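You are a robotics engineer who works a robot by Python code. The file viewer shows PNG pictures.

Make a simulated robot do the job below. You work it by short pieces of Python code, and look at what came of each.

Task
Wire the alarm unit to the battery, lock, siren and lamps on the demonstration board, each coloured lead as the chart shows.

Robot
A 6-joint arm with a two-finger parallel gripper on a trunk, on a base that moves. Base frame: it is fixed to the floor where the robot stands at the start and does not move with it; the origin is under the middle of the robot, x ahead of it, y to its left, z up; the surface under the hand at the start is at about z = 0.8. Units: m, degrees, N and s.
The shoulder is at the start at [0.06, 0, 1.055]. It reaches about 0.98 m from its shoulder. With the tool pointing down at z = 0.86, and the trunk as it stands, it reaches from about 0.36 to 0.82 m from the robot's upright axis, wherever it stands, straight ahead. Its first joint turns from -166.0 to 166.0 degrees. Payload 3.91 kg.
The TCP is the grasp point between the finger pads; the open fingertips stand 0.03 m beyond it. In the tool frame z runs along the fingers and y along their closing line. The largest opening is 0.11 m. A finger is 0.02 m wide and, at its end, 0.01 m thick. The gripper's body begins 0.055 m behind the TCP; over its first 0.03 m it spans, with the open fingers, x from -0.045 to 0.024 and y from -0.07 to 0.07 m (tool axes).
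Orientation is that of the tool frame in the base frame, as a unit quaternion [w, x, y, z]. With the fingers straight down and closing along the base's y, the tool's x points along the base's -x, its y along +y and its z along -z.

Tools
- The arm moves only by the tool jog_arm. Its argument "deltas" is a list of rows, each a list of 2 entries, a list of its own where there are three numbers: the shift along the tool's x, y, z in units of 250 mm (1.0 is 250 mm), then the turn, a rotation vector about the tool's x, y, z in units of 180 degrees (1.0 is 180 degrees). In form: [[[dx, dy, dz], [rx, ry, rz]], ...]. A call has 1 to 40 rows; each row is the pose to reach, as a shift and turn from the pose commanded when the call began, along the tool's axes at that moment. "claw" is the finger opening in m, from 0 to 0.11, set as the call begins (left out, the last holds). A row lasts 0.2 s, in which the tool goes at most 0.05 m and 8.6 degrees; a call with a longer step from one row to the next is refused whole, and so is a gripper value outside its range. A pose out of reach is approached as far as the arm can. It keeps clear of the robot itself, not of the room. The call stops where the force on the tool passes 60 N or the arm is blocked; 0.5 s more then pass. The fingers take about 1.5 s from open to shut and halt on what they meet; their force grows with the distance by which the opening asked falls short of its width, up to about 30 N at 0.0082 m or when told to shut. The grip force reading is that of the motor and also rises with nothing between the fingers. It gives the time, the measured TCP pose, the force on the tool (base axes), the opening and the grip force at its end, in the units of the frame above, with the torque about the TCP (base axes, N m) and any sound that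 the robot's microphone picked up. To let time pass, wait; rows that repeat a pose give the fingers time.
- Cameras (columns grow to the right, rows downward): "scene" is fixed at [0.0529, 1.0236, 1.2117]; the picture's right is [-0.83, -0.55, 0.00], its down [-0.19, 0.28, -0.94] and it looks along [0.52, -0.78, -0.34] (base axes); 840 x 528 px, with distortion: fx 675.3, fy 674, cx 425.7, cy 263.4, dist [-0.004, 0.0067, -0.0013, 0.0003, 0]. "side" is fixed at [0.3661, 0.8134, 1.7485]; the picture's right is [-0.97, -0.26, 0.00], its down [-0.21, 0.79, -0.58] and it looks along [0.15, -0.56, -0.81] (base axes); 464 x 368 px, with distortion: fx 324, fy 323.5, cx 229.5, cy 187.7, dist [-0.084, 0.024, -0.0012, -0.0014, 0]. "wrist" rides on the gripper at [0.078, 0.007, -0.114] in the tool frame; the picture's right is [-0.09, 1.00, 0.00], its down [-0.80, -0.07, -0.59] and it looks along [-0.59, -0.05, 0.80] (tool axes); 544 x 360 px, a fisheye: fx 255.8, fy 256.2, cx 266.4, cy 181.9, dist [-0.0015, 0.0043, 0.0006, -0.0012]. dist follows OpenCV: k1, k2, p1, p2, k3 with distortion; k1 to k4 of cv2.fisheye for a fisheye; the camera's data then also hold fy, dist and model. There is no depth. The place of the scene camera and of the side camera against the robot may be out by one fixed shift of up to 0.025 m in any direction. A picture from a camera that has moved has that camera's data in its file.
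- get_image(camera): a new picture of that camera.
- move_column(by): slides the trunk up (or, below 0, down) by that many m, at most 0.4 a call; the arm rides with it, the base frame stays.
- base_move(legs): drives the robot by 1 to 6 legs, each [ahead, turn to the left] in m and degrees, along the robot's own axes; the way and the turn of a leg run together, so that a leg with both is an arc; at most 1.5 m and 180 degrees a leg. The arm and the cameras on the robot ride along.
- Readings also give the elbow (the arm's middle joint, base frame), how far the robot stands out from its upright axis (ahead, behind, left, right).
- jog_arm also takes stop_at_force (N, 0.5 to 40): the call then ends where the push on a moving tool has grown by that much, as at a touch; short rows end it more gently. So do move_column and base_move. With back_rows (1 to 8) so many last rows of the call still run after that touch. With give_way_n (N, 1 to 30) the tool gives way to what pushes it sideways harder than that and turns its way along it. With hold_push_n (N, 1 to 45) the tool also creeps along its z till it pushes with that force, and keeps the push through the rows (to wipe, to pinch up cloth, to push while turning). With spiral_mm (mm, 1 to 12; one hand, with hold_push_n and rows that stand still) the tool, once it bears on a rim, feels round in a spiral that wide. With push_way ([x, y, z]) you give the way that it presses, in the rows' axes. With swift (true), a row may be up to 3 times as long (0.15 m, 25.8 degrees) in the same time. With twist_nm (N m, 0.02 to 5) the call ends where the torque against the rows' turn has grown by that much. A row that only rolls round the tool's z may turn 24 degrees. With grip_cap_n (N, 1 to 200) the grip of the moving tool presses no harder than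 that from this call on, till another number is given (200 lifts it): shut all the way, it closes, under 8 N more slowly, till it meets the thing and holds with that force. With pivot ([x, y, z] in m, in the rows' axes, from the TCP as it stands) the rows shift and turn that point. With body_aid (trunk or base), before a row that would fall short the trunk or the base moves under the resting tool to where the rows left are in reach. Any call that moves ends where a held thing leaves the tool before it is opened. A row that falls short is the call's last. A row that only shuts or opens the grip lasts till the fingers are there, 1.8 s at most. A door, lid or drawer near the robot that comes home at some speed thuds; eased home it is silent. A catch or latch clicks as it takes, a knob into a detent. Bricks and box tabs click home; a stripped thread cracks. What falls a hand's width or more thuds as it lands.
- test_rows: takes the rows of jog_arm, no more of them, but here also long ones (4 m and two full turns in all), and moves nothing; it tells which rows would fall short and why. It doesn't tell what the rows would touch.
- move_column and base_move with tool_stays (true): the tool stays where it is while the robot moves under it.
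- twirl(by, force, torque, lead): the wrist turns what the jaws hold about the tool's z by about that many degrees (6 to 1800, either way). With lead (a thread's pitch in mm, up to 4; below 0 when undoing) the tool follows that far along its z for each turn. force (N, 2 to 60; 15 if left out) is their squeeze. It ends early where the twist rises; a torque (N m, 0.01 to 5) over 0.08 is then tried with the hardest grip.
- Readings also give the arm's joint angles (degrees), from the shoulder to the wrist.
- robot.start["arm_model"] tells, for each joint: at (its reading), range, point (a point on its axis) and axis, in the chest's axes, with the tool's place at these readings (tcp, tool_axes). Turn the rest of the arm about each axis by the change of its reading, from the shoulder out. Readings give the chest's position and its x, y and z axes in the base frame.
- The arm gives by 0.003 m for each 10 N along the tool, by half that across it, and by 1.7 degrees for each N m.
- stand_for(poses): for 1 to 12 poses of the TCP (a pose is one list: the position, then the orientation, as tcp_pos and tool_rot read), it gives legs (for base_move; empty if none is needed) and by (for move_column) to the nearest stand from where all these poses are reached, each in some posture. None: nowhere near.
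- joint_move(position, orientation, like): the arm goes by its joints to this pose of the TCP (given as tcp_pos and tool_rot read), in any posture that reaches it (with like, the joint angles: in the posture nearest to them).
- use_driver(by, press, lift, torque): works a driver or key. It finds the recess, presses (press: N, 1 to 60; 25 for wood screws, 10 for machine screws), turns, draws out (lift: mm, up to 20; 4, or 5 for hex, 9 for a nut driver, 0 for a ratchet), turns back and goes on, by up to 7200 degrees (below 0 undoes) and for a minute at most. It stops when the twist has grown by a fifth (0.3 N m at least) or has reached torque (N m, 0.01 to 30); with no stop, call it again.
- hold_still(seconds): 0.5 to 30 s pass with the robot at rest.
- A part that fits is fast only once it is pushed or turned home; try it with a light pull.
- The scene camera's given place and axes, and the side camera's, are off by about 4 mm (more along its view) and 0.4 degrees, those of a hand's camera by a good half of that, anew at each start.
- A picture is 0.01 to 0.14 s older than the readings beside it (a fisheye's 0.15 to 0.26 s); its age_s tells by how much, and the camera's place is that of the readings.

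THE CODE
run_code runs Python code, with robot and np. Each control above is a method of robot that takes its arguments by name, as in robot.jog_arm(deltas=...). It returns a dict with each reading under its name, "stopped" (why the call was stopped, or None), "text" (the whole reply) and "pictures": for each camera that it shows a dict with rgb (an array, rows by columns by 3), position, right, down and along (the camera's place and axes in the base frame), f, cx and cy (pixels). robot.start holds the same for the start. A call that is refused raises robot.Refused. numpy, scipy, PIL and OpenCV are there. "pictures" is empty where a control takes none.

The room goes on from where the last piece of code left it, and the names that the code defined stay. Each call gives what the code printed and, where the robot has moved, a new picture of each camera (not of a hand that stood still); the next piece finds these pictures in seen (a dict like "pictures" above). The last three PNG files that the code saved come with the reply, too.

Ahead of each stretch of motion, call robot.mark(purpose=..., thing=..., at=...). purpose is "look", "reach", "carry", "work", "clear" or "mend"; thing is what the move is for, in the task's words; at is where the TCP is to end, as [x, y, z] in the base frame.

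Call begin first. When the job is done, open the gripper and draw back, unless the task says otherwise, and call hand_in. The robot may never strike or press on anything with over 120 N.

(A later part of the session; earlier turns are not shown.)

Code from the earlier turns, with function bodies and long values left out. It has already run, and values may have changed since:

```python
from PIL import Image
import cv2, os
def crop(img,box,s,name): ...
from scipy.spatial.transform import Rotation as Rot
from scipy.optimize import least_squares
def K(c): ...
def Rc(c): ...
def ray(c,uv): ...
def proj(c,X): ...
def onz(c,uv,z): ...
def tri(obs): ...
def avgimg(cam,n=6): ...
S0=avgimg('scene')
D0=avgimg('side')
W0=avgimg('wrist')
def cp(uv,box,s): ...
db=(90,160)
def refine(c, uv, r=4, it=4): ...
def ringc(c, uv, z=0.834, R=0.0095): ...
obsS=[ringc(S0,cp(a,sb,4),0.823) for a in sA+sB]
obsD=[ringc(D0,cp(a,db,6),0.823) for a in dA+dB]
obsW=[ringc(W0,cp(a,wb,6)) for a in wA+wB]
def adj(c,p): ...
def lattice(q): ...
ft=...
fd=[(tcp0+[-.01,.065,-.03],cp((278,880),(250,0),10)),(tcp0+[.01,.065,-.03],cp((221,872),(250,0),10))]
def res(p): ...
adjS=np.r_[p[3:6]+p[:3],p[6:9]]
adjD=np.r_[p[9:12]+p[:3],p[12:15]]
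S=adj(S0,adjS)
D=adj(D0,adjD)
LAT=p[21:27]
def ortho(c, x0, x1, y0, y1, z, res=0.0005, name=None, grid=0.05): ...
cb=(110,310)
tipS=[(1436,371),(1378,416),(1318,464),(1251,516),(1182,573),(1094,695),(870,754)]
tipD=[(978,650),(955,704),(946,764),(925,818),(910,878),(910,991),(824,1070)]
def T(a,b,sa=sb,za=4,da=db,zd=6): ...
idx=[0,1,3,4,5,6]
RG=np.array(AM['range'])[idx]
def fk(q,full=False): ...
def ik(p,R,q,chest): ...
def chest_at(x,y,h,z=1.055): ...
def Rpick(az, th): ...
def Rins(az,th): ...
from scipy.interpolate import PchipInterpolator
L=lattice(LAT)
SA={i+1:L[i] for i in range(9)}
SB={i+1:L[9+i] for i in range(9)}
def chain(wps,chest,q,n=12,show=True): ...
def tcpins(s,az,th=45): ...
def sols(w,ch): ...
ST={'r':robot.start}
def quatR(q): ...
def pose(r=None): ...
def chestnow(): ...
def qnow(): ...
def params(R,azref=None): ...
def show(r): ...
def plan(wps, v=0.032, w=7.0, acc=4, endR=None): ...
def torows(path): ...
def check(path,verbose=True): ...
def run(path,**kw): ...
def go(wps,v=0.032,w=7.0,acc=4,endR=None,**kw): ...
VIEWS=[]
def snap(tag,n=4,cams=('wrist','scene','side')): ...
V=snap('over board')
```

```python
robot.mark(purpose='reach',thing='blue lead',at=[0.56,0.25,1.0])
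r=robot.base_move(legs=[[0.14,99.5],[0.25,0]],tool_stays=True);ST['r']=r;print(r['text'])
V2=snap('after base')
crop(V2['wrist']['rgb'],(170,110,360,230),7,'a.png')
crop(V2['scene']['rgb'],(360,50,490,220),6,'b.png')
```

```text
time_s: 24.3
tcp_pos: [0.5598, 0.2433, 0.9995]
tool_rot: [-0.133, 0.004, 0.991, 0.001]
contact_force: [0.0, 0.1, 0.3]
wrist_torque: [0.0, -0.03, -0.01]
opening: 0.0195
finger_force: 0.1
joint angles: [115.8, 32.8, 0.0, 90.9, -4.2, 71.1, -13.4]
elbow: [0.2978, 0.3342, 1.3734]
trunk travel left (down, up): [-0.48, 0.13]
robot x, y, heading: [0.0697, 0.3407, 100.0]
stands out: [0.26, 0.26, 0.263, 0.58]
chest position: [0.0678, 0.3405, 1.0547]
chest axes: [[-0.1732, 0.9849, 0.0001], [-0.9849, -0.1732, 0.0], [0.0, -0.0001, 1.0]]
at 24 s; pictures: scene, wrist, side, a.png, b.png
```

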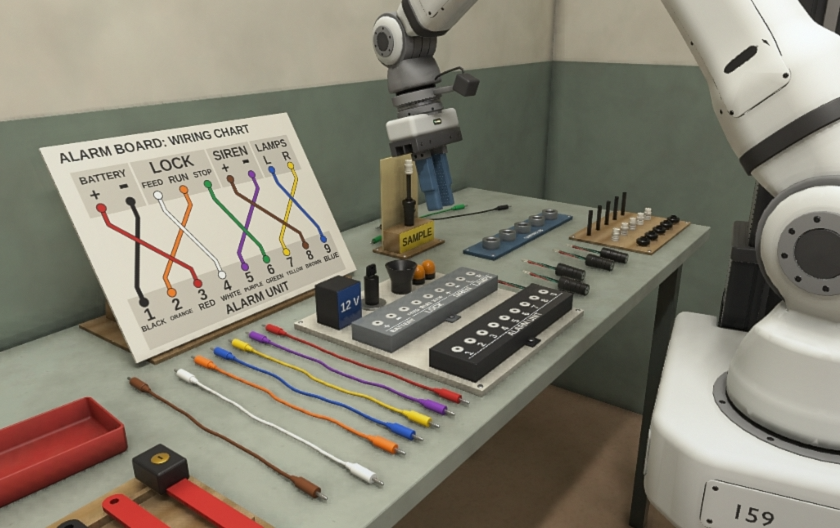

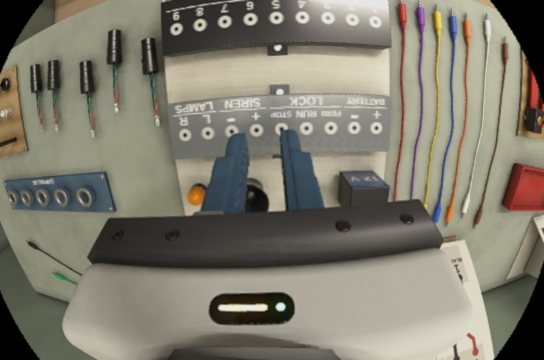

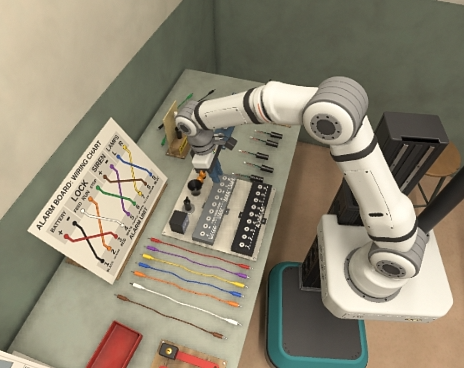

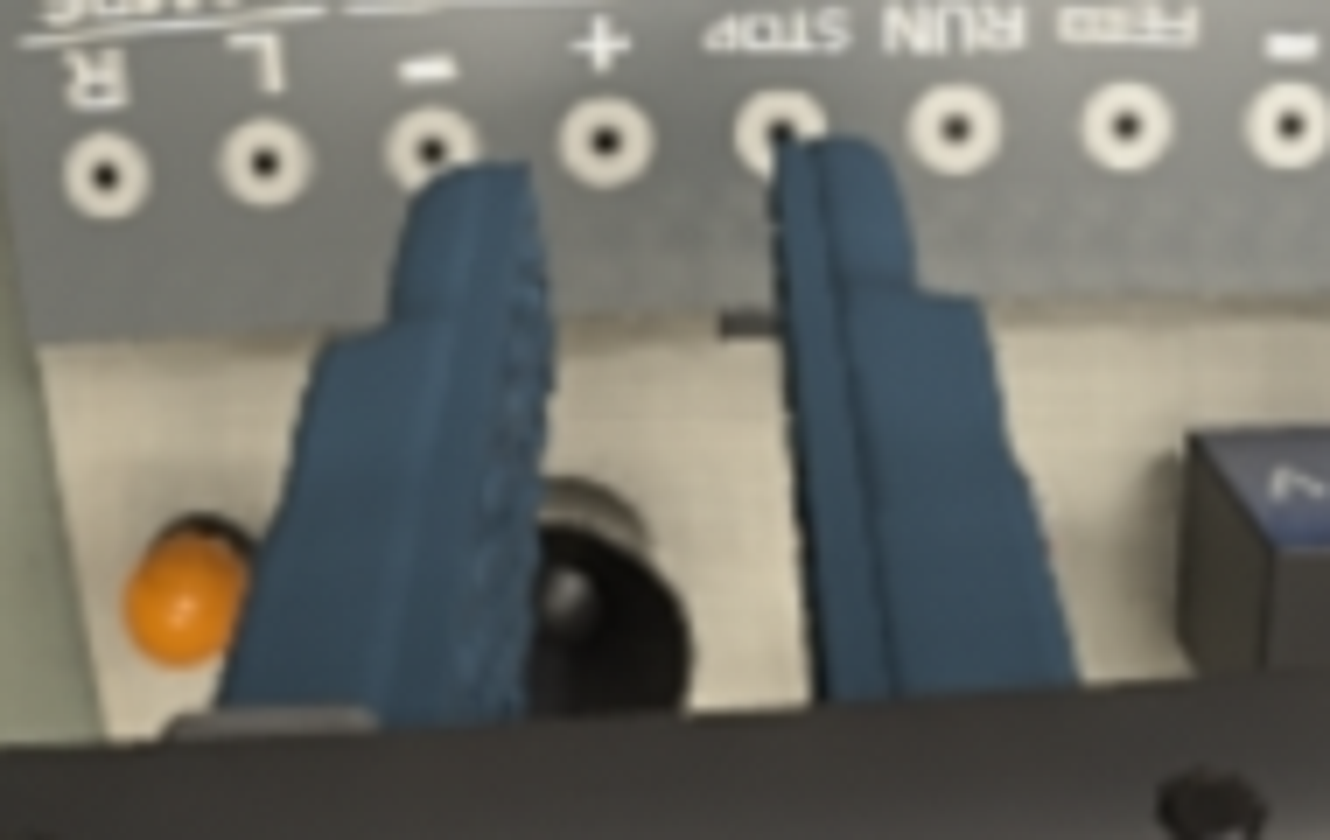

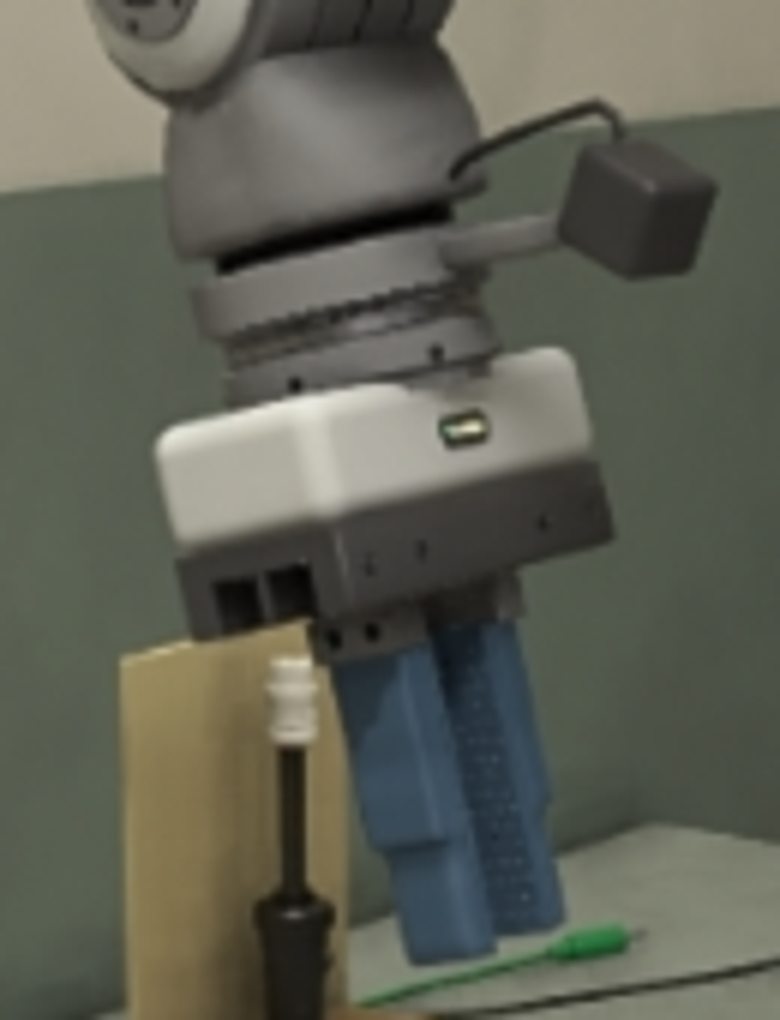

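```python
def wadj(c,p):
    c=dict(c);R=Rc(c); c['position']=c['position']+R@p[:3]; R=R@Rot.from_rotvec(p[3:6]).as_matrix()
    c['right'],c['down'],c['along']=R.T; return c
WADJ=np.zeros(6)
def holec(c,X,R=0.0088):
    return ringc(c,proj(c,X),X[2],R)
WOBS=[(W0,list(range(1,18)),np.array(obsW)[1:])]
def addview(V,ids,add=True):
    c=V['wrist'];ca=wadj(c,WADJ);L=lattice(LAT)
    u=np.array([holec(ca,L[i]) for i in ids])
    print('pred-obs',np.round((proj(ca,L[ids])-u).mean(0),2),np.round((proj(ca,L[ids])-u).std(0),2))
    if add: WOBS.append((c,ids,u))
addview(V,[0,1,2,3,4,5,6,7,8,9,10,11,16,17][2:])
addview(V2,[2,3,4,5,6,7,8,9,10,11,12,14,16,17])
EXTRA=[]
def BA(verbose=True):
    global adjS,adjD,WADJ,LAT,S,D,SA,SB
    nv=len(WOBS)
    def res(p):
        sh=p[:3]; s=adj(S0,np.r_[p[3:6]+sh,p[6:9]]); d=adj(D0,np.r_[p[9:12]+sh,p[12:15]]); L=lattice(p[21:27])
        r=[(proj(s,L)-obsS).ravel()/.25,(proj(d,L)-obsD).ravel()/.25]
        for k,(c,ids,u) in enumerate(WOBS):
            e=p[27+6*k:33+6*k]
            r.append((proj(wadj(adj(c,e),p[15:21]),L[ids])-u).ravel()/.25); r.append(e[:3]/.0003); r.append(e[3:]/.001)
        r+=[(proj(s,X)-u)/1 for X,u in ft]+[(proj(d,X)-u)/1 for X,u in fd]
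        r+=[f(s,d,p[15:21],L) for f in EXTRA]
        r+=[sh/.015,p[3:6]/.003,p[6:9]/.005,p[9:12]/.003,p[12:15]/.005,p[15:18]/.0015,p[18:21]/.003]
        return np.concatenate(r)
    o=least_squares(res,np.r_[np.zeros(21),LAT,np.zeros(6*nv)],x_scale=.01);p=o.x
    adjS=np.r_[p[3:6]+p[:3],p[6:9]];adjD=np.r_[p[9:12]+p[:3],p[12:15]];WADJ=p[15:21];LAT=p[21:27]
    S=adj(S0,adjS);D=adj(D0,adjD);L=lattice(LAT);SA={i+1:L[i] for i in range(9)};SB={i+1:L[9+i] for i in range(9)}
    sd=np.sqrt(np.diag(np.linalg.inv(o.jac.T@o.jac)))
    if verbose:
        print('rms',np.sqrt(np.mean(o.fun**2)));print('S',adjS,'\nD',adjD,'\nW',WADJ,sd[15:21],'\nLAT',np.round(LAT,5).tolist(),sd[21:27]);print(np.round(p[27:].reshape(-1,6)*1000,2))
BA()
ch=chestnow()
for nm,s,azs in (('A9',SA[9],(90,100,110)),('A5',SA[5],(90,100,110)),('A1',SA[1],(90,100,110)),('B9',SB[9],(0,20)),('B7',SB[7],(0,20)),('B2',SB[2],(10,20))):
    for az in azs: print(nm,az,[np.round(q).astype(int).tolist() for q in sols(tcpins(s,az),ch)][:1])
# finger corners in wrist picture
p_,R_=V2['pose'];cw=wadj(V2['wrist'],WADJ)
for X in ([.01,.00975,.03],[.01,-.00975,.03],[-.01,-.00975,.03],[.01,.01975,.03],[.01,-.01975,.03],[.01,.025,.01],[.01,-.025,.01],[.01,.00975,-.03],[.01,-.00975,-.03]):
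    print(X,np.round((proj(cw,p_+R_@X)-[170,110]+.5)*7-.5))
```

```text
pred-obs [0.34 3.35] [0.13 0.16]
pred-obs [3.4  3.64] [0.25 0.26]
rms 0.5639489164025047
S [-0.0002  0.0045  0.0115  0.0011 -0.0006  0.0032] 
D [-0.0007  0.0017  0.0101 -0.0009 -0.0006 -0.0008] 
W [ 0.001   0.0016  0.0007 -0.003   0.0023 -0.0031] [0.0014 0.001  0.0009 0.0018 0.0013 0.0013] 
LAT [0.43738, 0.26163, 0.83334, 0.04171, 0.02916, 0.13053] [0.001  0.0015 0.001  0.0014 0.0001 0.0002]
[[-0.04  0.04 -0.01  0.26 -0.07  0.71]
 [-0.1  -0.86  0.05 -3.06  0.37 -0.41]
 [ 0.21  0.86 -0.05  2.7  -0.67  0.21]]
A9 90 [[114, 35, 131, -89, 43, 159]]
A9 100 [[115, 33, 136, -104, 41, 164]]
A9 110 [[118, 32, 140, 60, -40, -10]]
A5 90 [[96, 34, 132, -73, 47, 161]]
A5 100 [[96, 33, 137, -86, 45, 165]]
A5 110 [[97, 31, 141, 80, -43, -10]]
A1 90 [[80, 36, 127, -56, 53, 160]]
A1 100 [[79, 34, 132, -66, 49, 162]]
A1 110 [[78, 33, 136, -78, 46, 165]]
B9 0 [[121, 67, 55, -15, 101, 162]]
B9 20 [[117, 62, 65, -25, 91, 151]]
B7 0 [[117, 64, 61, -12, 98, 166]]
B7 20 [[112, 60, 69, -22, 91, 155]]
B2 10 []
B2 20 [[100, 59, 72, -14, 92, 165]]
[0.01, 0.00975, 0.03] [802. 119.]
[0.01, -0.00975, 0.03] [580. 136.]
[-0.01, -0.00975, 0.03] [604. 330.]
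[0.01, 0.01975, 0.03] [916. 112.]
[0.01, -0.01975, 0.03] [467. 146.]
[0.01, 0.025, 0.01] [1012.  213.]
[0.01, -0.025, 0.01] [377. 261.]
[0.01, 0.00975, -0.03] [862. 543.]
[0.01, -0.00975, -0.03] [534. 566.]
at 24 s; pictures: none, as the robot has not moved
```

```python
def mount():
    ts=[];Rs=[]
    for v in VIEWS:
        p,R=v['pose'];c=v['wrist'];ts.append(R.T@(c['position']-p));Rs.append(R.T@Rc(c))
    return np.mean(ts,0),Rot.from_matrix(Rs).mean().as_matrix(),np.array(ts)
MT,MR,ts=mount();print(ts,MR)
def toolcam(adjv=None):
    c=dict(W0);c['position']=MT.copy();c['right'],c['down'],c['along']=MR.T
    return wadj(c,WADJ if adjv is None else adjv)
def darkc(img,uv,r=5):
    g=img.astype(float).mean(2);x,y=np.round(uv).astype(int);w=g[y-r:y+r+1,x-r:x+r+1]
    return w
crop(V2['wrist']['rgb'],(80,195,450,265),4,'a.png')
crop(W0['rgb'],(140,115,220,175),12,'b.png')
crop(W0['rgb'],(330,110,410,170),12,'c.png')
```

```text
[[ 0.0783  0.0063 -0.1136]
 [ 0.0783  0.0066 -0.114 ]
 [ 0.0773  0.0036 -0.1127]] [[-0.0888 -0.8001 -0.5933]
 [ 0.996  -0.0712 -0.0531]
 [ 0.0002 -0.5956  0.8033]]
at 24 s; pictures: a.png, b.png, c.png
```

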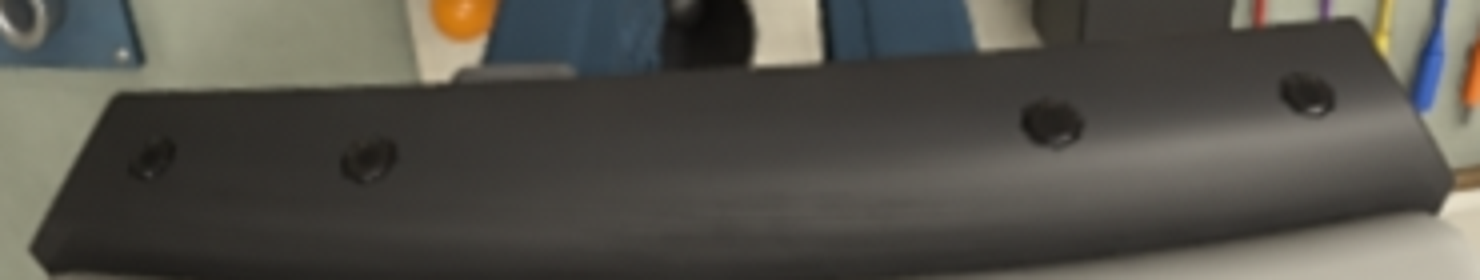

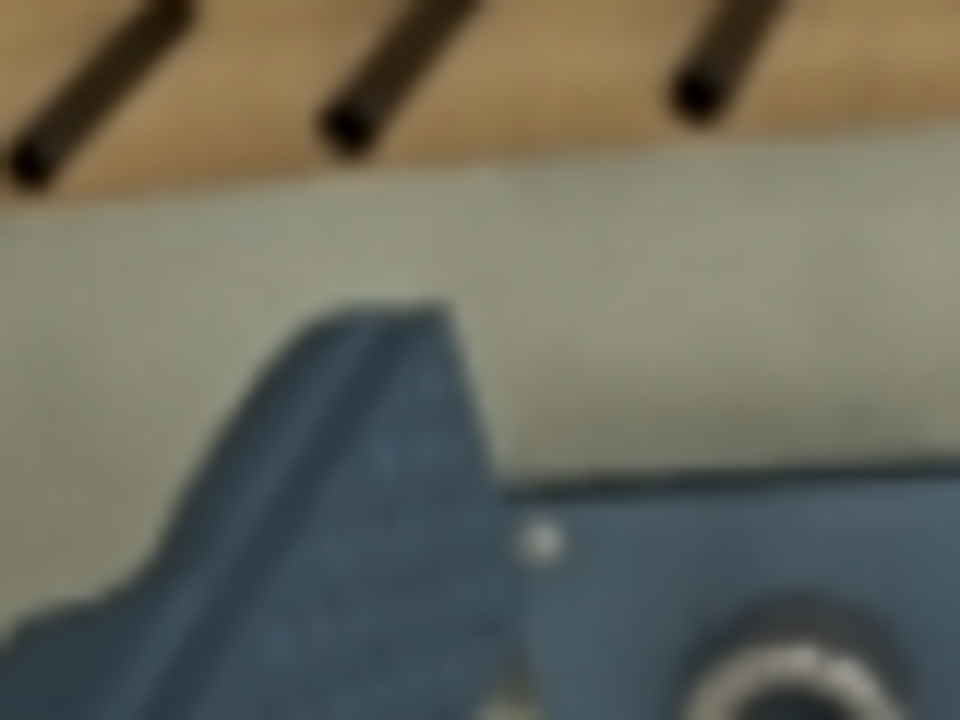

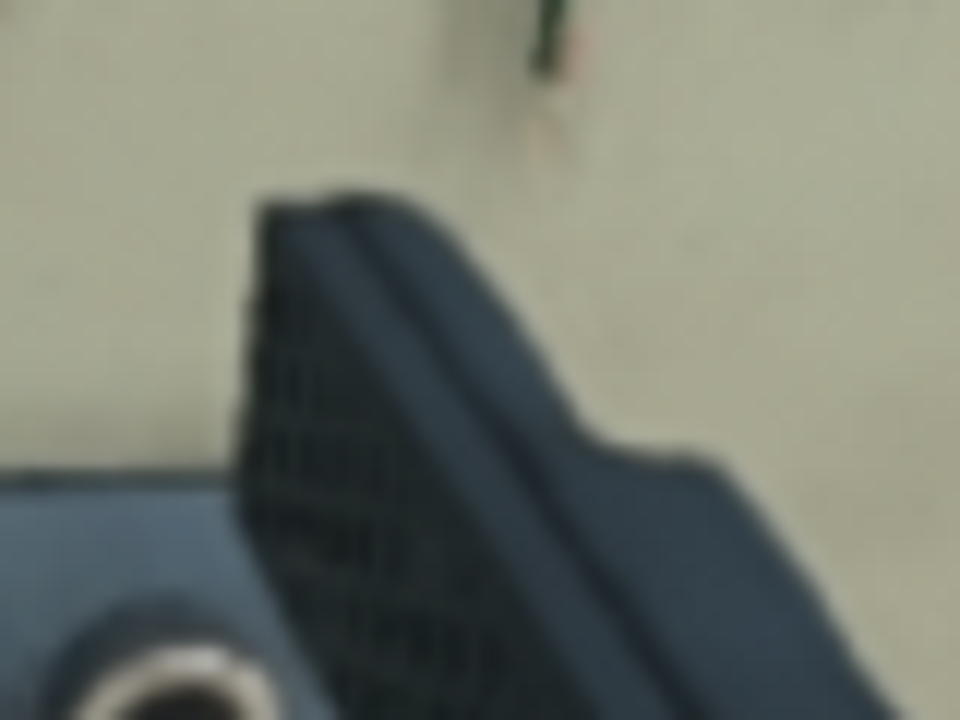

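```python
g=robot.get_image(camera='wrist');print(g['text']);print(g.keys())
print(g['pictures']['wrist']['position'],V2['wrist']['position'],V['wrist']['position'])
print(g['pictures']['wrist']['along'],V2['wrist']['along'],V['wrist']['along'])
print(seen['wrist']['position'])
W3=avgimg('wrist');V3={'wrist':W3}
WADJ=np.zeros(6)
addview(V3,[2,3,4,5,6,7,8,9,10,11,12,14,16,17],False)
addview(V2,[2,3,4,5,6,7,8,9,10,11,12,14,16,17],False)
addview(V,[2,3,4,5,6,7,8,9,10,11,16,17],False)
```

```text
taken
dict_keys(['stopped', 'text', 'taken', 'pictures'])
[0.515  0.2471 1.1286] [0.515  0.2471 1.1286] [0.5133 0.2569 1.1291]
[ 0.3608 -0.0549 -0.931 ] [ 0.3608 -0.0549 -0.931 ] [ 0.3656 -0.0524 -0.9293]
[0.515  0.2471 1.1286]
pred-obs [2.53 2.34] [0.25 0.17]
pred-obs [2.53 2.34] [0.25 0.17]
pred-obs [-0.56  2.08] [0.22 0.19]
at 24 s; pictures: none, as the robot has not moved
```

```python
r=robot.hold_still(seconds=0.5);ST['r']=r;print(r['text'])
V3=snap('rest',cams=('wrist',));print(V3['wrist']['position'])
addview(V3,[2,3,4,5,6,7,8,9,10,11,12,14,16,17],False)
print(mount()[2])
for v in (robot.start,r):
    p,R=fk(np.array(v['joint angles'])[idx]);print(np.array(v['chest position'])+np.array(v['chest axes']).T@p,v['tcp_pos'])
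```

```text
time_s: 24.8
tcp_pos: [0.5598, 0.2426, 1.0]
tool_rot: [-0.133, 0.002, 0.991, -0.001]
contact_force: [0.7, 0.3, -0.4]
mean force: [-0.49, 0.33, 0.01]
wrist_torque: [-0.06, 0.01, 0.03]
opening: 0.0195
finger_force: 0.0
joint angles: [115.8, 32.8, 0.0, 90.9, -4.2, 71.1, -13.4]
elbow: [0.2971, 0.3279, 1.3697]
trunk travel left (down, up): [-0.48, 0.13]
robot x, y, heading: [0.0669, 0.3374, 100.4]
stands out: [0.26, 0.26, 0.263, 0.58]
chest position: [0.0693, 0.3383, 1.0546]
chest axes: [[-0.1784, 0.984, -0.0013], [-0.984, -0.1784, 0.0001], [-0.0002, 0.0013, 1.0]]
[0.516  0.2494 1.1298]
pred-obs [2.15 2.46] [0.39 0.28]
[[ 0.0783  0.0063 -0.1136]
 [ 0.0783  0.0066 -0.114 ]
 [ 0.0773  0.0036 -0.1127]
 [ 0.0765  0.0063 -0.1137]]
[ 0.4525 -0.1963  1.077 ] [0.4533, -0.1965, 1.0772]
[0.5609 0.2429 0.9991] [0.5598, 0.2426, 1.0]
at 25 s; pictures: scene, wrist, side
```

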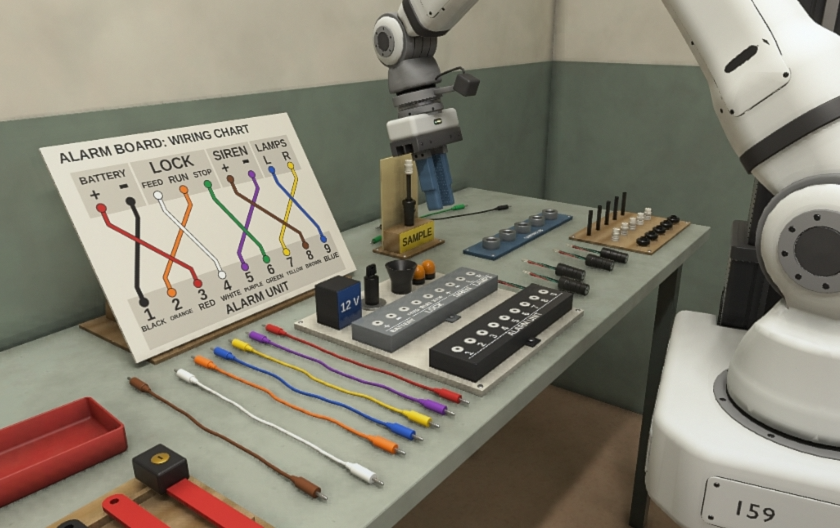

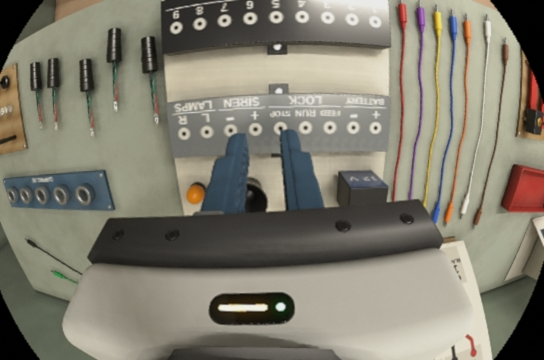

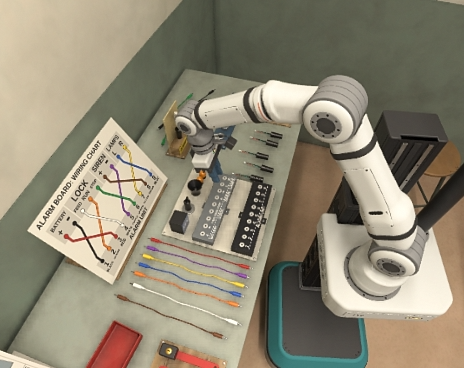

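```python
MT=np.array([0.0781,0.0066,-0.1138])
FO=[(0.1099,cp((447,303),(140,115),12),cp((258,203),(330,110),12)),(0.0195,cp((528,163),(170,110),7),cp((783,140),(170,110),7))]
FO2=(cp((530,620),(140,115),12),cp((236,510),(330,110),12))
SC=[(cp((153,158),(80,195),4),cp((1308,94),(80,195),4)),(cp((369,160),(80,195),4),cp((1053,123),(80,195),4))]
WOBS=WOBS[:2]; WST=[0,0]
def addview(V,ids,add=True,R=0.0088):
    c=V['wrist'];ca=wadj(c,WADJ);L=lattice(LAT)
    u=np.array([holec(ca,L[i],R) for i in ids])
    print('pred-obs',np.round((proj(ca,L[ids])-u).mean(0),2),np.round((proj(ca,L[ids])-u).std(0),2))
    if add: WOBS.append((c,ids,u));WST.append(STAND)
    return u
STAND=1
addview(V2,[2,3,4,5,6,7,8,9,10,11,12,14,16,17]);addview(V3,[2,3,4,5,6,7,8,9,10,11,12,14,16,17])
CEN=np.array([0.5,0.26,0.83])
def planar(c,e):
    c=dict(c);R=Rot.from_rotvec([0,0,e[3]]).as_matrix();c['position']=R@(c['position']-CEN)+CEN+e[:3]
    for k in('right','down','along'): c[k]=R@c[k]
    return c
def BA(verbose=True):
    # everything is expressed in the reported frame of the present stand
    global adjS,adjD,WADJ,LAT,S,D,SA,SB,FING
    nv=len(WOBS);ns=STAND
    def res(p):
        sh=p[:3]; s=adj(S0,np.r_[p[3:6]+sh,p[6:9]]); d=adj(D0,np.r_[p[9:12]+sh,p[12:15]]); L=lattice(p[21:27])
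        f=p[27:36];so=np.vstack([p[36:36+4*ns].reshape(-1,4),np.zeros(4)]);ve=p[36+4*ns:].reshape(-1,6)
        r=[(proj(s,L)-obsS).ravel()/.25,(proj(d,L)-obsD).ravel()/.25]
        for k,(c,ids,u) in enumerate(WOBS):
            e=ve[k]
            r.append((proj(wadj(adj(planar(c,so[WST[k]]),e),p[15:21]),L[ids])-u).ravel()/.3); r.append(e[:3]/.0005); r.append(e[3:]/.0015)
        def tr(X): return Rot.from_rotvec([0,0,so[0,3]]).apply(X-CEN)+CEN+so[0,:3]
        r+=[(proj(s,tr(X))-u)/1 for X,u in ft]+[(proj(d,tr(X))-u)/1 for X,u in fd]
        tc=toolcam(p[15:21])
        for op,a,b in FO: r.append((proj(tc,[[f[1],-op/2-f[0],f[2]],[f[1],op/2+f[0],f[2]]])-[a,b]).ravel()/.5)
        r.append((proj(tc,[[-f[1],-.055-f[0],f[2]],[-f[1],.055+f[0],f[2]]])-FO2).ravel()/1.5)
        for k,(a,b) in enumerate(SC):
            x,y,z=f[3+3*k:6+3*k];r.append((proj(tc,[[x,-y,z],[x,y,z]])-[a,b]).ravel()/.7);r.append([(x-.024)/.002])
        r.append([f[0]/.002,(f[1]-.01)/.0007,(f[2]-.03)/.001])
        r.append((so[:-1]/[.005,.005,.0007,.008]).ravel())
        r+=[sh/.015,p[3:6]/.003,p[6:9]/.005,p[9:12]/.003,p[12:15]/.005,p[15:18]/.0015,p[18:21]/.003]
        return np.concatenate(r)
    o=least_squares(res,np.r_[np.zeros(21),LAT,0,.01,.03,.024,.05,-.065,.024,.03,-.065,np.zeros(4*ns+6*nv)],x_scale=.01);p=o.x
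    adjS=np.r_[p[3:6]+p[:3],p[6:9]];adjD=np.r_[p[9:12]+p[:3],p[12:15]];WADJ=p[15:21];LAT=p[21:27];FING=p[27:36]
    S=adj(S0,adjS);D=adj(D0,adjD);L=lattice(LAT);SA={i+1:L[i] for i in range(9)};SB={i+1:L[9+i] for i in range(9)}
    sd=np.sqrt(np.diag(np.linalg.inv(o.jac.T@o.jac)))
    if verbose:
        print('rms',np.sqrt(np.mean(o.fun**2)));print('W',WADJ,sd[15:21],'\nLAT',np.round(LAT,5).tolist(),sd[21:27],'\nfing',FING,'\nstand',p[36:36+4*ns]);print(np.round(p[36+4*ns:].reshape(-1,6)*1000,2)[-8:])
BA()
tc=toolcam()
for uv in [(115,95),(1355,18),(32,250),(1452,180)]:
    d=ray(tc,cp(uv,(80,195),4));print(tc['position']+d*(0.024-tc['position'][0])/d[0])
for uv in [(328,340),(978,300)]:
    d=ray(tc,cp(uv,(170,110),7));print(tc['position']+d*(0.01-tc['position'][0])/d[0])
```

```text
pred-obs [2.53 2.34] [0.25 0.17]
pred-obs [2.15 2.46] [0.39 0.28]
rms 0.37952326806879755
W [ 0.0014  0.0004 -0.0001 -0.0029  0.003  -0.0025] [0.0002 0.0006 0.0007 0.0019 0.0014 0.0013] 
LAT [0.43538, 0.26098, 0.83318, 0.04281, 0.02926, 0.13093] [0.0007 0.0006 0.0011 0.0017 0.0001 0.0003] 
fing [ 0.0015  0.0098  0.0299  0.0238  0.0464 -0.065   0.024   0.0254 -0.0652] 
stand [-0.0011 -0.0031  0.0004 -0.0018]
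[[ 0.08  0.15  0.04  0.47 -0.57  0.95]
 [ 0.21 -0.08  0.17 -0.59 -0.5  -0.06]
 [ 0.    0.16  0.29  0.18  0.1  -0.2 ]
 [ 0.01 -0.13 -0.49 -0.28 -0.12  0.33]]
[ 0.024  -0.0545 -0.0575]
[ 0.024   0.0544 -0.0574]
[ 0.024  -0.0543 -0.0757]
[ 0.024   0.0545 -0.0756]
[ 0.01   -0.0245  0.0012]
[ 0.01    0.0246 -0.0001]
at 25 s; pictures: none, as the robot has not moved
```

```python
ZT=0.796
def tcp_for_corner(C,R): return np.array(C)-R@np.array([-0.01,0,0.03])
tip=tri([(S,cp(tipS[3],cb,4)),(D,cp(tipD[3],db,6))])[0];print(tip)
G=np.array([tip[0]+0.030,tip[1]-0.001,ZT+0.001]);Rg=Rpick(178,50)
pg=tcp_for_corner(G,Rg);pre=pg+[0.015,0,0.035];print(pg,pre)
robot.mark(purpose='reach',thing='blue lead',at=pg.tolist())
r=go([[0.50,0.47,0.93,179,42],np.r_[pre,178,50]])
V=snap('pre blue1')
cw=wadj(V['wrist'],WADJ)
ortho(cw,0.385,0.465,0.48,0.57,0.802,0.0001,'a.png',0.01)
crop(V['wrist']['rgb'],(0,0,544,360),2.5,'b.png')
```

```text
[0.3955 0.5243 0.801 ]
[0.4421 0.5227 0.8239] [0.4571 0.5227 0.8589]
rows 15 end q [88. 51. 96. 11. 83.  8.] min|J5| 71.0 max dq [3. 2. 1. 2. 2. 3.] bad [] err 0.0
t 28.2 stop None tcp [0.4588 0.5228 0.8579] az,th [177.8  50.1] F [0.8, -0.1, 0.2] M [-0.01, -0.01, -0.01] open 0.0195 0.2 q [88.4 51.  95.4 10.8 82.9  7.7]
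   > joints allow a turn about the tool's z of: [160.0, -180.0]
at 28 s; pictures: scene, wrist, side, a.png, b.png
```

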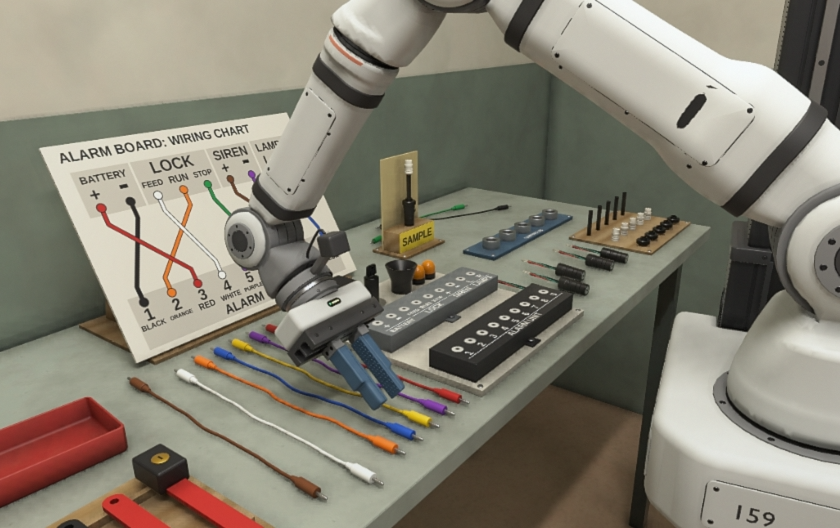

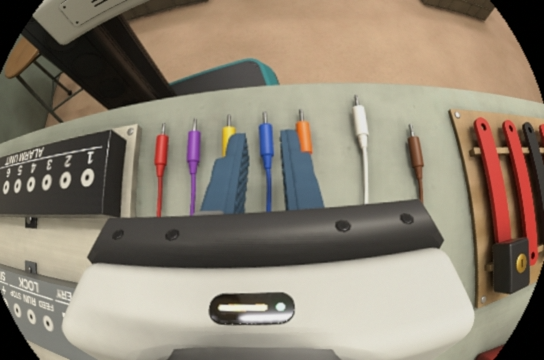

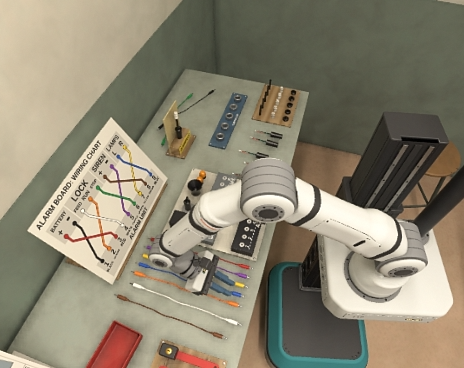

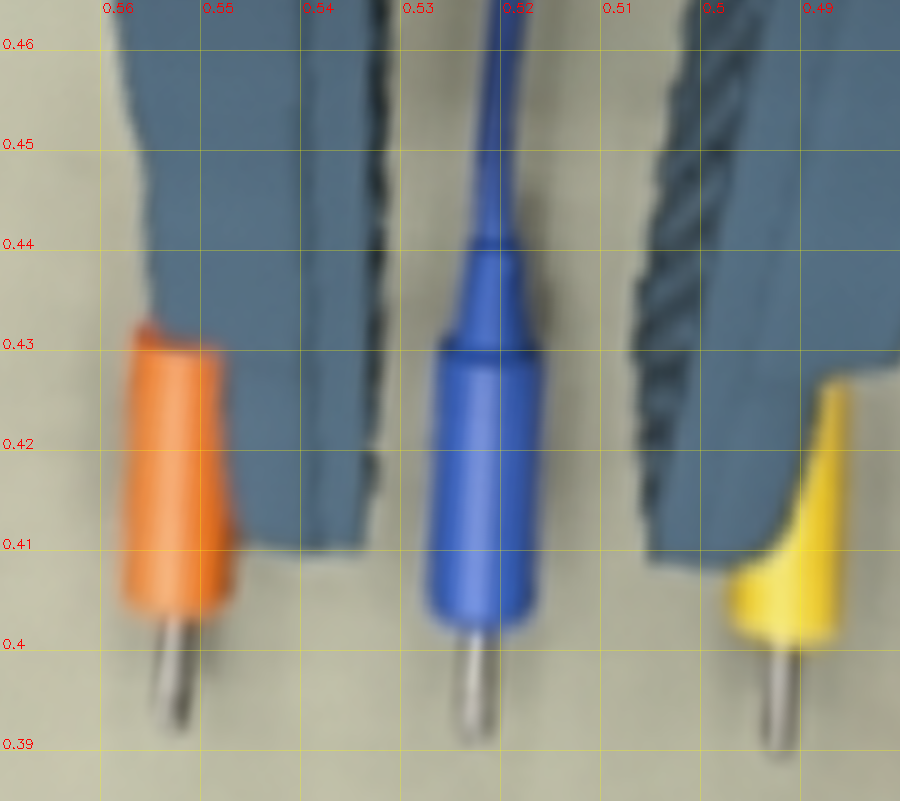

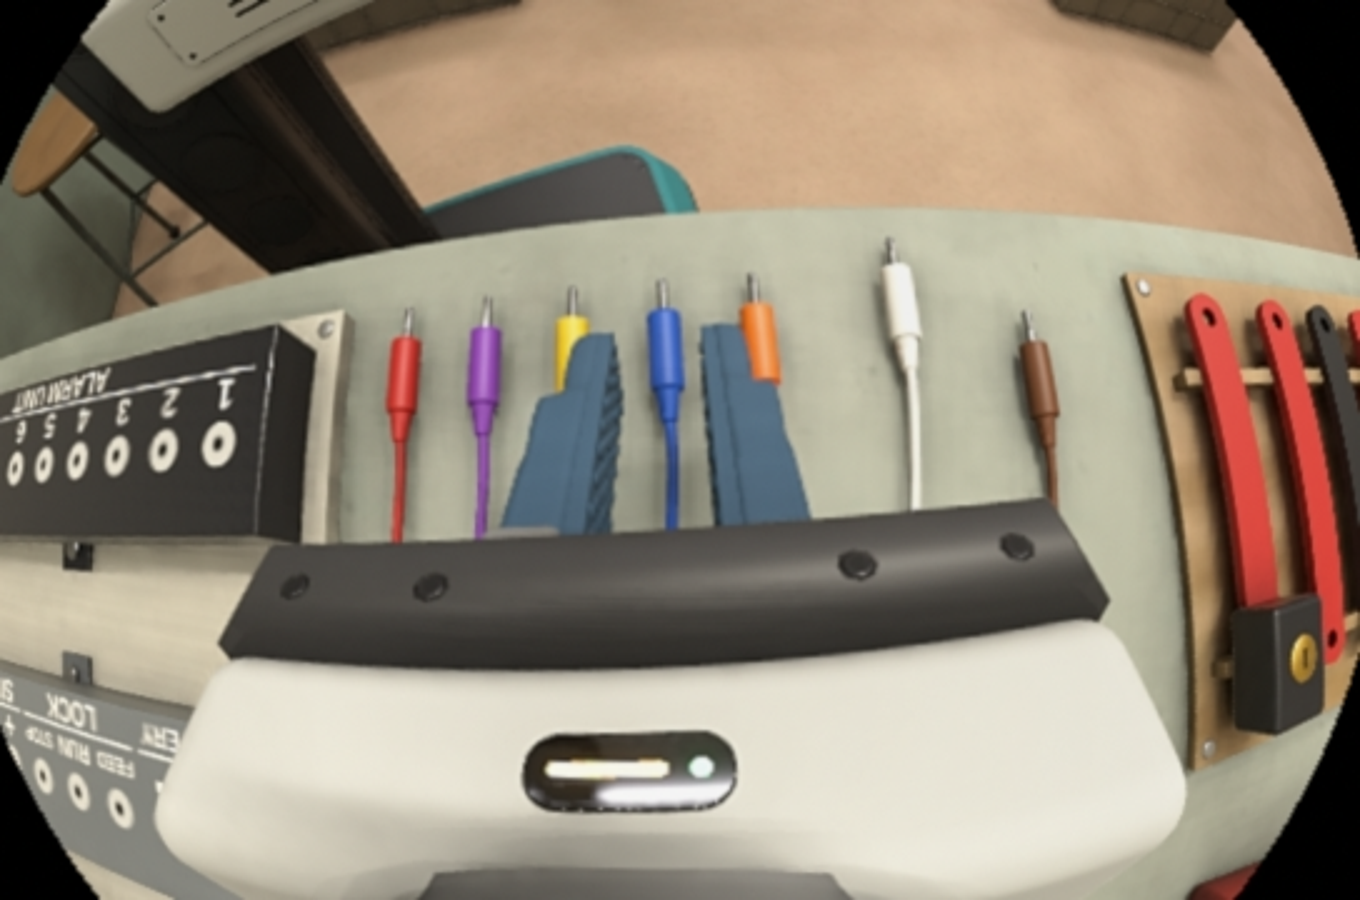

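```python
addview(V,[0,1,2,3,4,9,10,11]);BA()
from scipy.optimize import minimize
from scipy.ndimage import map_coordinates,gaussian_filter
PR,PL,PIN=0.0054,0.0265,0.014
def axv(az,el): a,e=np.radians([az,el]); return np.array([np.cos(a)*np.cos(e),np.sin(a)*np.cos(e),np.sin(e)])
def circ(P,a,r,n=40):
    u=np.cross(a,[0.3,0.5,0.81]);u/=np.linalg.norm(u);v=np.cross(a,u);t=np.linspace(0,2*np.pi,n,endpoint=False)
    return P+r*(np.outer(np.cos(t),u)+np.outer(np.sin(t),v))
def outline(c,F,a,pr=None,pl=None,side=(0.06,0.94),rear=True):
    # silhouette samples (3D point, 3D outward direction)
    pr=pr or PR;pl=pl or PL
    v=F-a*pl/2-c['position'];v/=np.linalg.norm(v);n=np.cross(a,v);n/=np.linalg.norm(n);m=np.cross(n,a)
    m=m*np.sign(m@v); m=-m if a@v>0 else m
    P=[];N=[]
    for s in np.linspace(*side,14):
        for sg in(1,-1): P.append(F-a*pl*s+sg*pr*n);N.append(sg*n)
    for t in np.radians([25,40,55,65,115,125,140,155]):
        P.append(F+pr*(np.cos(t)*n+np.sin(t)*m));N.append(a)
    if rear:
        for t in np.radians([20,35,145,160]):
            P.append(F-a*pl+pr*(np.cos(t)*n-np.sin(t)*m));N.append(-a)
    return np.array(P),np.array(N)
def lab(c):
    if 'lab' not in c: c['lab']=cv2.cvtColor(c['rgb'].astype(np.float32)/255,cv2.COLOR_RGB2LAB)
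    return c['lab']
def samp(im,u): return cv2.remap(im,u[:,0].astype(np.float32)[None],u[:,1].astype(np.float32)[None],cv2.INTER_CUBIC)[0]
def edgescore(c,P,N,d=0.9):
    u=proj(c,P);n=proj(c,P+N*1e-4)-u;n/=np.linalg.norm(n,axis=1)[:,None];im=lab(c)
    g=(samp(im,u+d*n)-samp(im,u-d*n))
    return np.linalg.norm(g,axis=1).mean()
def fitplug(cams,F,az,el=0,free='xya',**kw):
    x0=np.r_[F,az,el];sc=np.array([.001,.001,.001,2,2]);ii=['xyzae'.index(k) for k in free]
    def unpack(t): x=x0.copy();x[ii]+=t*sc[ii];return x
    def f(t,d):
        x=unpack(t);return -sum(edgescore(c,*outline(c,x[:3],axv(x[3],x[4]),**kw),d) for c in cams)
    t=np.zeros(len(ii))
    for d,s in((2.0,1.0),(1.0,.4)):
        t=minimize(f,t,args=(d,),method='Nelder-Mead',options=dict(initial_simplex=np.vstack([t,t+s*np.eye(len(t))]),xatol=.01,fatol=1e-3)).x
    x=unpack(t);return x[:3],x[3],x[4],-f(t,1.0)
def overlay(c,items,name=None,half=40,s=10,cen=None,pts=()):
    cen=proj(c,items[0][0]-items[0][1]*0.006) if cen is None else np.array(cen)
    x0,y0=np.round(cen).astype(int)-half;pad=cv2.copyMakeBorder(c['rgb'],200,200,200,200,cv2.BORDER_CONSTANT)
    im=cv2.resize(pad[y0+200:y0+200+2*half,x0+200:x0+200+2*half],None,fx=s,fy=s,interpolation=cv2.INTER_CUBIC)
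    def px(P): return np.round((proj(c,P)-[x0,y0]+.5)*s-.5).astype(np.int32)
    for F,a in items:
        for A,B,r in((F,F-a*PL,PR),(F,F+a*PIN,0.002)):
            cv2.polylines(im,[cv2.convexHull(px(np.vstack([circ(A,a,r),circ(B,a,r)])))],True,(0,255,255),1)
    for P in pts: cv2.drawMarker(im,tuple(px(np.array(P)).tolist()),(255,0,255),cv2.MARKER_CROSS,9,1)
    if name: Image.fromarray(im).save(name)
    return im
cw=wadj(V['wrist'],WADJ)
for pr,pl in((0.005,0.026),(0.0052,0.026),(0.0055,0.026),(0.0058,0.026),(0.0055,0.025),(0.0055,0.027),(0.0055,0.028)):
    print(pr,pl,fitplug([cw],np.array([0.4045,0.522,0.8015]),176,pr=pr,pl=pl))
for n,F,az in (('red',[0.404,0.434,0.8015],178),('purple',[0.404,0.464,0.8015],178),('blue',[0.405,0.522,0.8015],176),('white',[0.396,0.605,0.8015],175),('brown',[0.425,0.652,0.8015],173)):
    print(n,fitplug([cw,S],np.array(F),az,free='xyza'))
Fb,azb,_,_=fitplug([cw],np.array([0.4045,0.522,0.8015]),176)
Image.fromarray(np.hstack([overlay(cw,[(Fb,axv(azb,0))],s=8),overlay(S,[(Fb,axv(azb,0))],s=8)])).save('a.png')
```

```text
pred-obs [2.66 3.3 ] [4.   5.12]
rms 2.673982736101889
W [ 0.0022 -0.0018 -0.0013 -0.0046 -0.0024 -0.0064] [0.0002 0.0005 0.0007 0.0016 0.0012 0.0012] 
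LAT [0.43304, 0.25642, 0.83504, 0.03698, 0.02888, 0.12923] [0.0006 0.0005 0.0009 0.0015 0.0001 0.0002] 
fing [ 0.002   0.0109  0.0321  0.0228  0.0493 -0.0616  0.0224  0.0273 -0.0614] 
stand [-0.0018 -0.0045 -0.0006  0.0026]
[[ 0.43  1.13  0.59  5.3  -1.57  1.07]
 [-0.04 -1.09 -0.78 -2.54  0.08  0.12]
 [-0.68 -1.61 -1.36 -3.55  1.63  2.97]
 [-0.69 -1.91 -2.15 -3.98  1.44  3.51]
 [ 1.4   3.58  3.81 -0.85  0.25 -3.52]]
0.005 0.026 (array([0.4018, 0.5219, 0.8015]), np.float64(177.71921202616443), np.float64(0.0), np.float32(34.79818))
0.0052 0.026 (array([0.4018, 0.5217, 0.8015]), np.float64(178.0682397329673), np.float64(0.0), np.float32(35.928997))
0.0055 0.026 (array([0.402 , 0.5218, 0.8015]), np.float64(177.63142567260627), np.float64(0.0), np.float32(35.55713))
0.0058 0.026 (array([0.4021, 0.5218, 0.8015]), np.float64(177.5175419718454), np.float64(0.0), np.float32(32.988987))
0.0055 0.025 (array([0.4021, 0.5217, 0.8015]), np.float64(177.9796814331218), np.float64(0.0), np.float32(35.60844))
0.0055 0.027 (array([0.4018, 0.5217, 0.8015]), np.float64(177.99139929586403), np.float64(0.0), np.float32(34.79108))
0.0055 0.028 (array([0.4018, 0.5218, 0.8015]), np.float64(177.73006310441156), np.float64(0.0), np.float32(33.991177))
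red (array([0.4061, 0.425 , 0.7956]), np.float64(186.83666998837185), np.float64(0.0), np.float32(43.56851))
purple (array([0.4074, 0.4574, 0.7962]), np.float64(184.6713103011327), np.float64(0.0), np.float32(43.61801))
blue (array([0.4048, 0.5218, 0.808 ]), np.float64(178.1038009417969), np.float64(0.0), np.float32(60.201164))
white (array([0.3937, 0.6055, 0.7984]), np.float64(172.98843163040502), np.float64(0.0), np.float32(26.587273))
brown (array([0.423 , 0.6509, 0.8004]), np.float64(174.8328666763251), np.float64(0.0), np.float32(28.397007))
at 28 s; pictures: a.png
```

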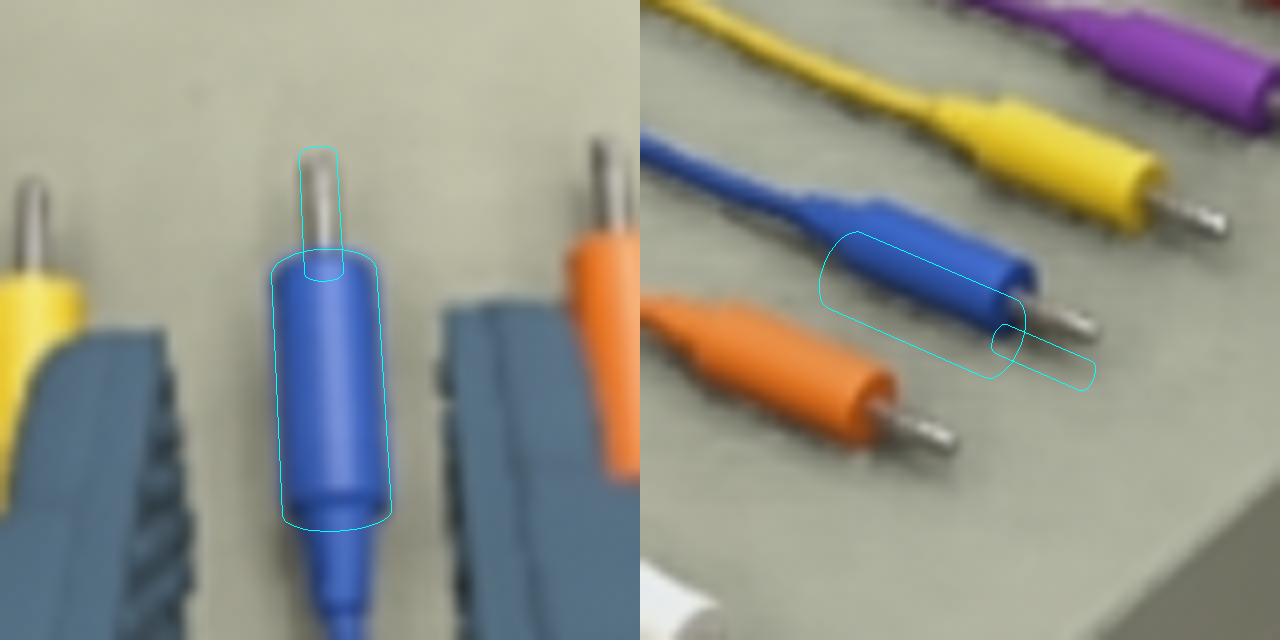

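```python
bad=WOBS.pop();WST.pop();BA()
def showpred(V,name,s=2.5,pts=None):
    cw=wadj(V['wrist'],WADJ);im=cv2.resize(cw['rgb'],None,fx=s,fy=s,interpolation=cv2.INTER_CUBIC)
    for u in proj(cw,lattice(LAT)): cv2.drawMarker(im,tuple(np.round((u+.5)*s-.5).astype(int).tolist()),(255,0,0),cv2.MARKER_CROSS,7,1)
    if pts is not None:
        for u in pts: cv2.drawMarker(im,tuple(np.round((u+.5)*s-.5).astype(int).tolist()),(0,200,0),cv2.MARKER_TILTED_CROSS,7,1)
    if name: Image.fromarray(im).save(name)
    return im
im=showpred(V,None,6,bad[2]);Image.fromarray(im[800:2100,:800]).save('a.png')
print(proj(wadj(V['wrist'],WADJ),lattice(LAT)[bad[1]])-bad[2]);print(mount()[2])
```

```text
rms 0.3795232680687864
W [ 0.0014  0.0004 -0.0001 -0.0029  0.003  -0.0025] [0.0002 0.0006 0.0007 0.0019 0.0014 0.0013] 
LAT [0.43538, 0.26098, 0.83318, 0.04281, 0.02926, 0.13093] [0.0007 0.0006 0.0011 0.0017 0.0001 0.0003] 
fing [ 0.0015  0.0098  0.0299  0.0238  0.0464 -0.065   0.024   0.0254 -0.0652] 
stand [-0.0011 -0.0031  0.0004 -0.0018]
[[ 0.08  0.15  0.04  0.47 -0.57  0.95]
 [ 0.21 -0.08  0.17 -0.59 -0.5  -0.06]
 [ 0.    0.16  0.29  0.18  0.1  -0.2 ]
 [ 0.01 -0.13 -0.49 -0.28 -0.12  0.33]]
[[ 2.4958  0.5311]
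 [ 1.9201  0.2987]
 [ 1.6493  0.3367]
 [ 1.3175  0.197 ]
 [ 1.0671  0.1508]
 [12.9007 14.6837]
 [-1.1601  8.879 ]
 [ 1.1017  1.3285]]
[[ 0.0783  0.0063 -0.1136]
 [ 0.0783  0.0066 -0.114 ]
 [ 0.0773  0.0036 -0.1127]
 [ 0.0765  0.0063 -0.1137]
 [ 0.0776  0.004  -0.1148]]
at 28 s; pictures: a.png
```

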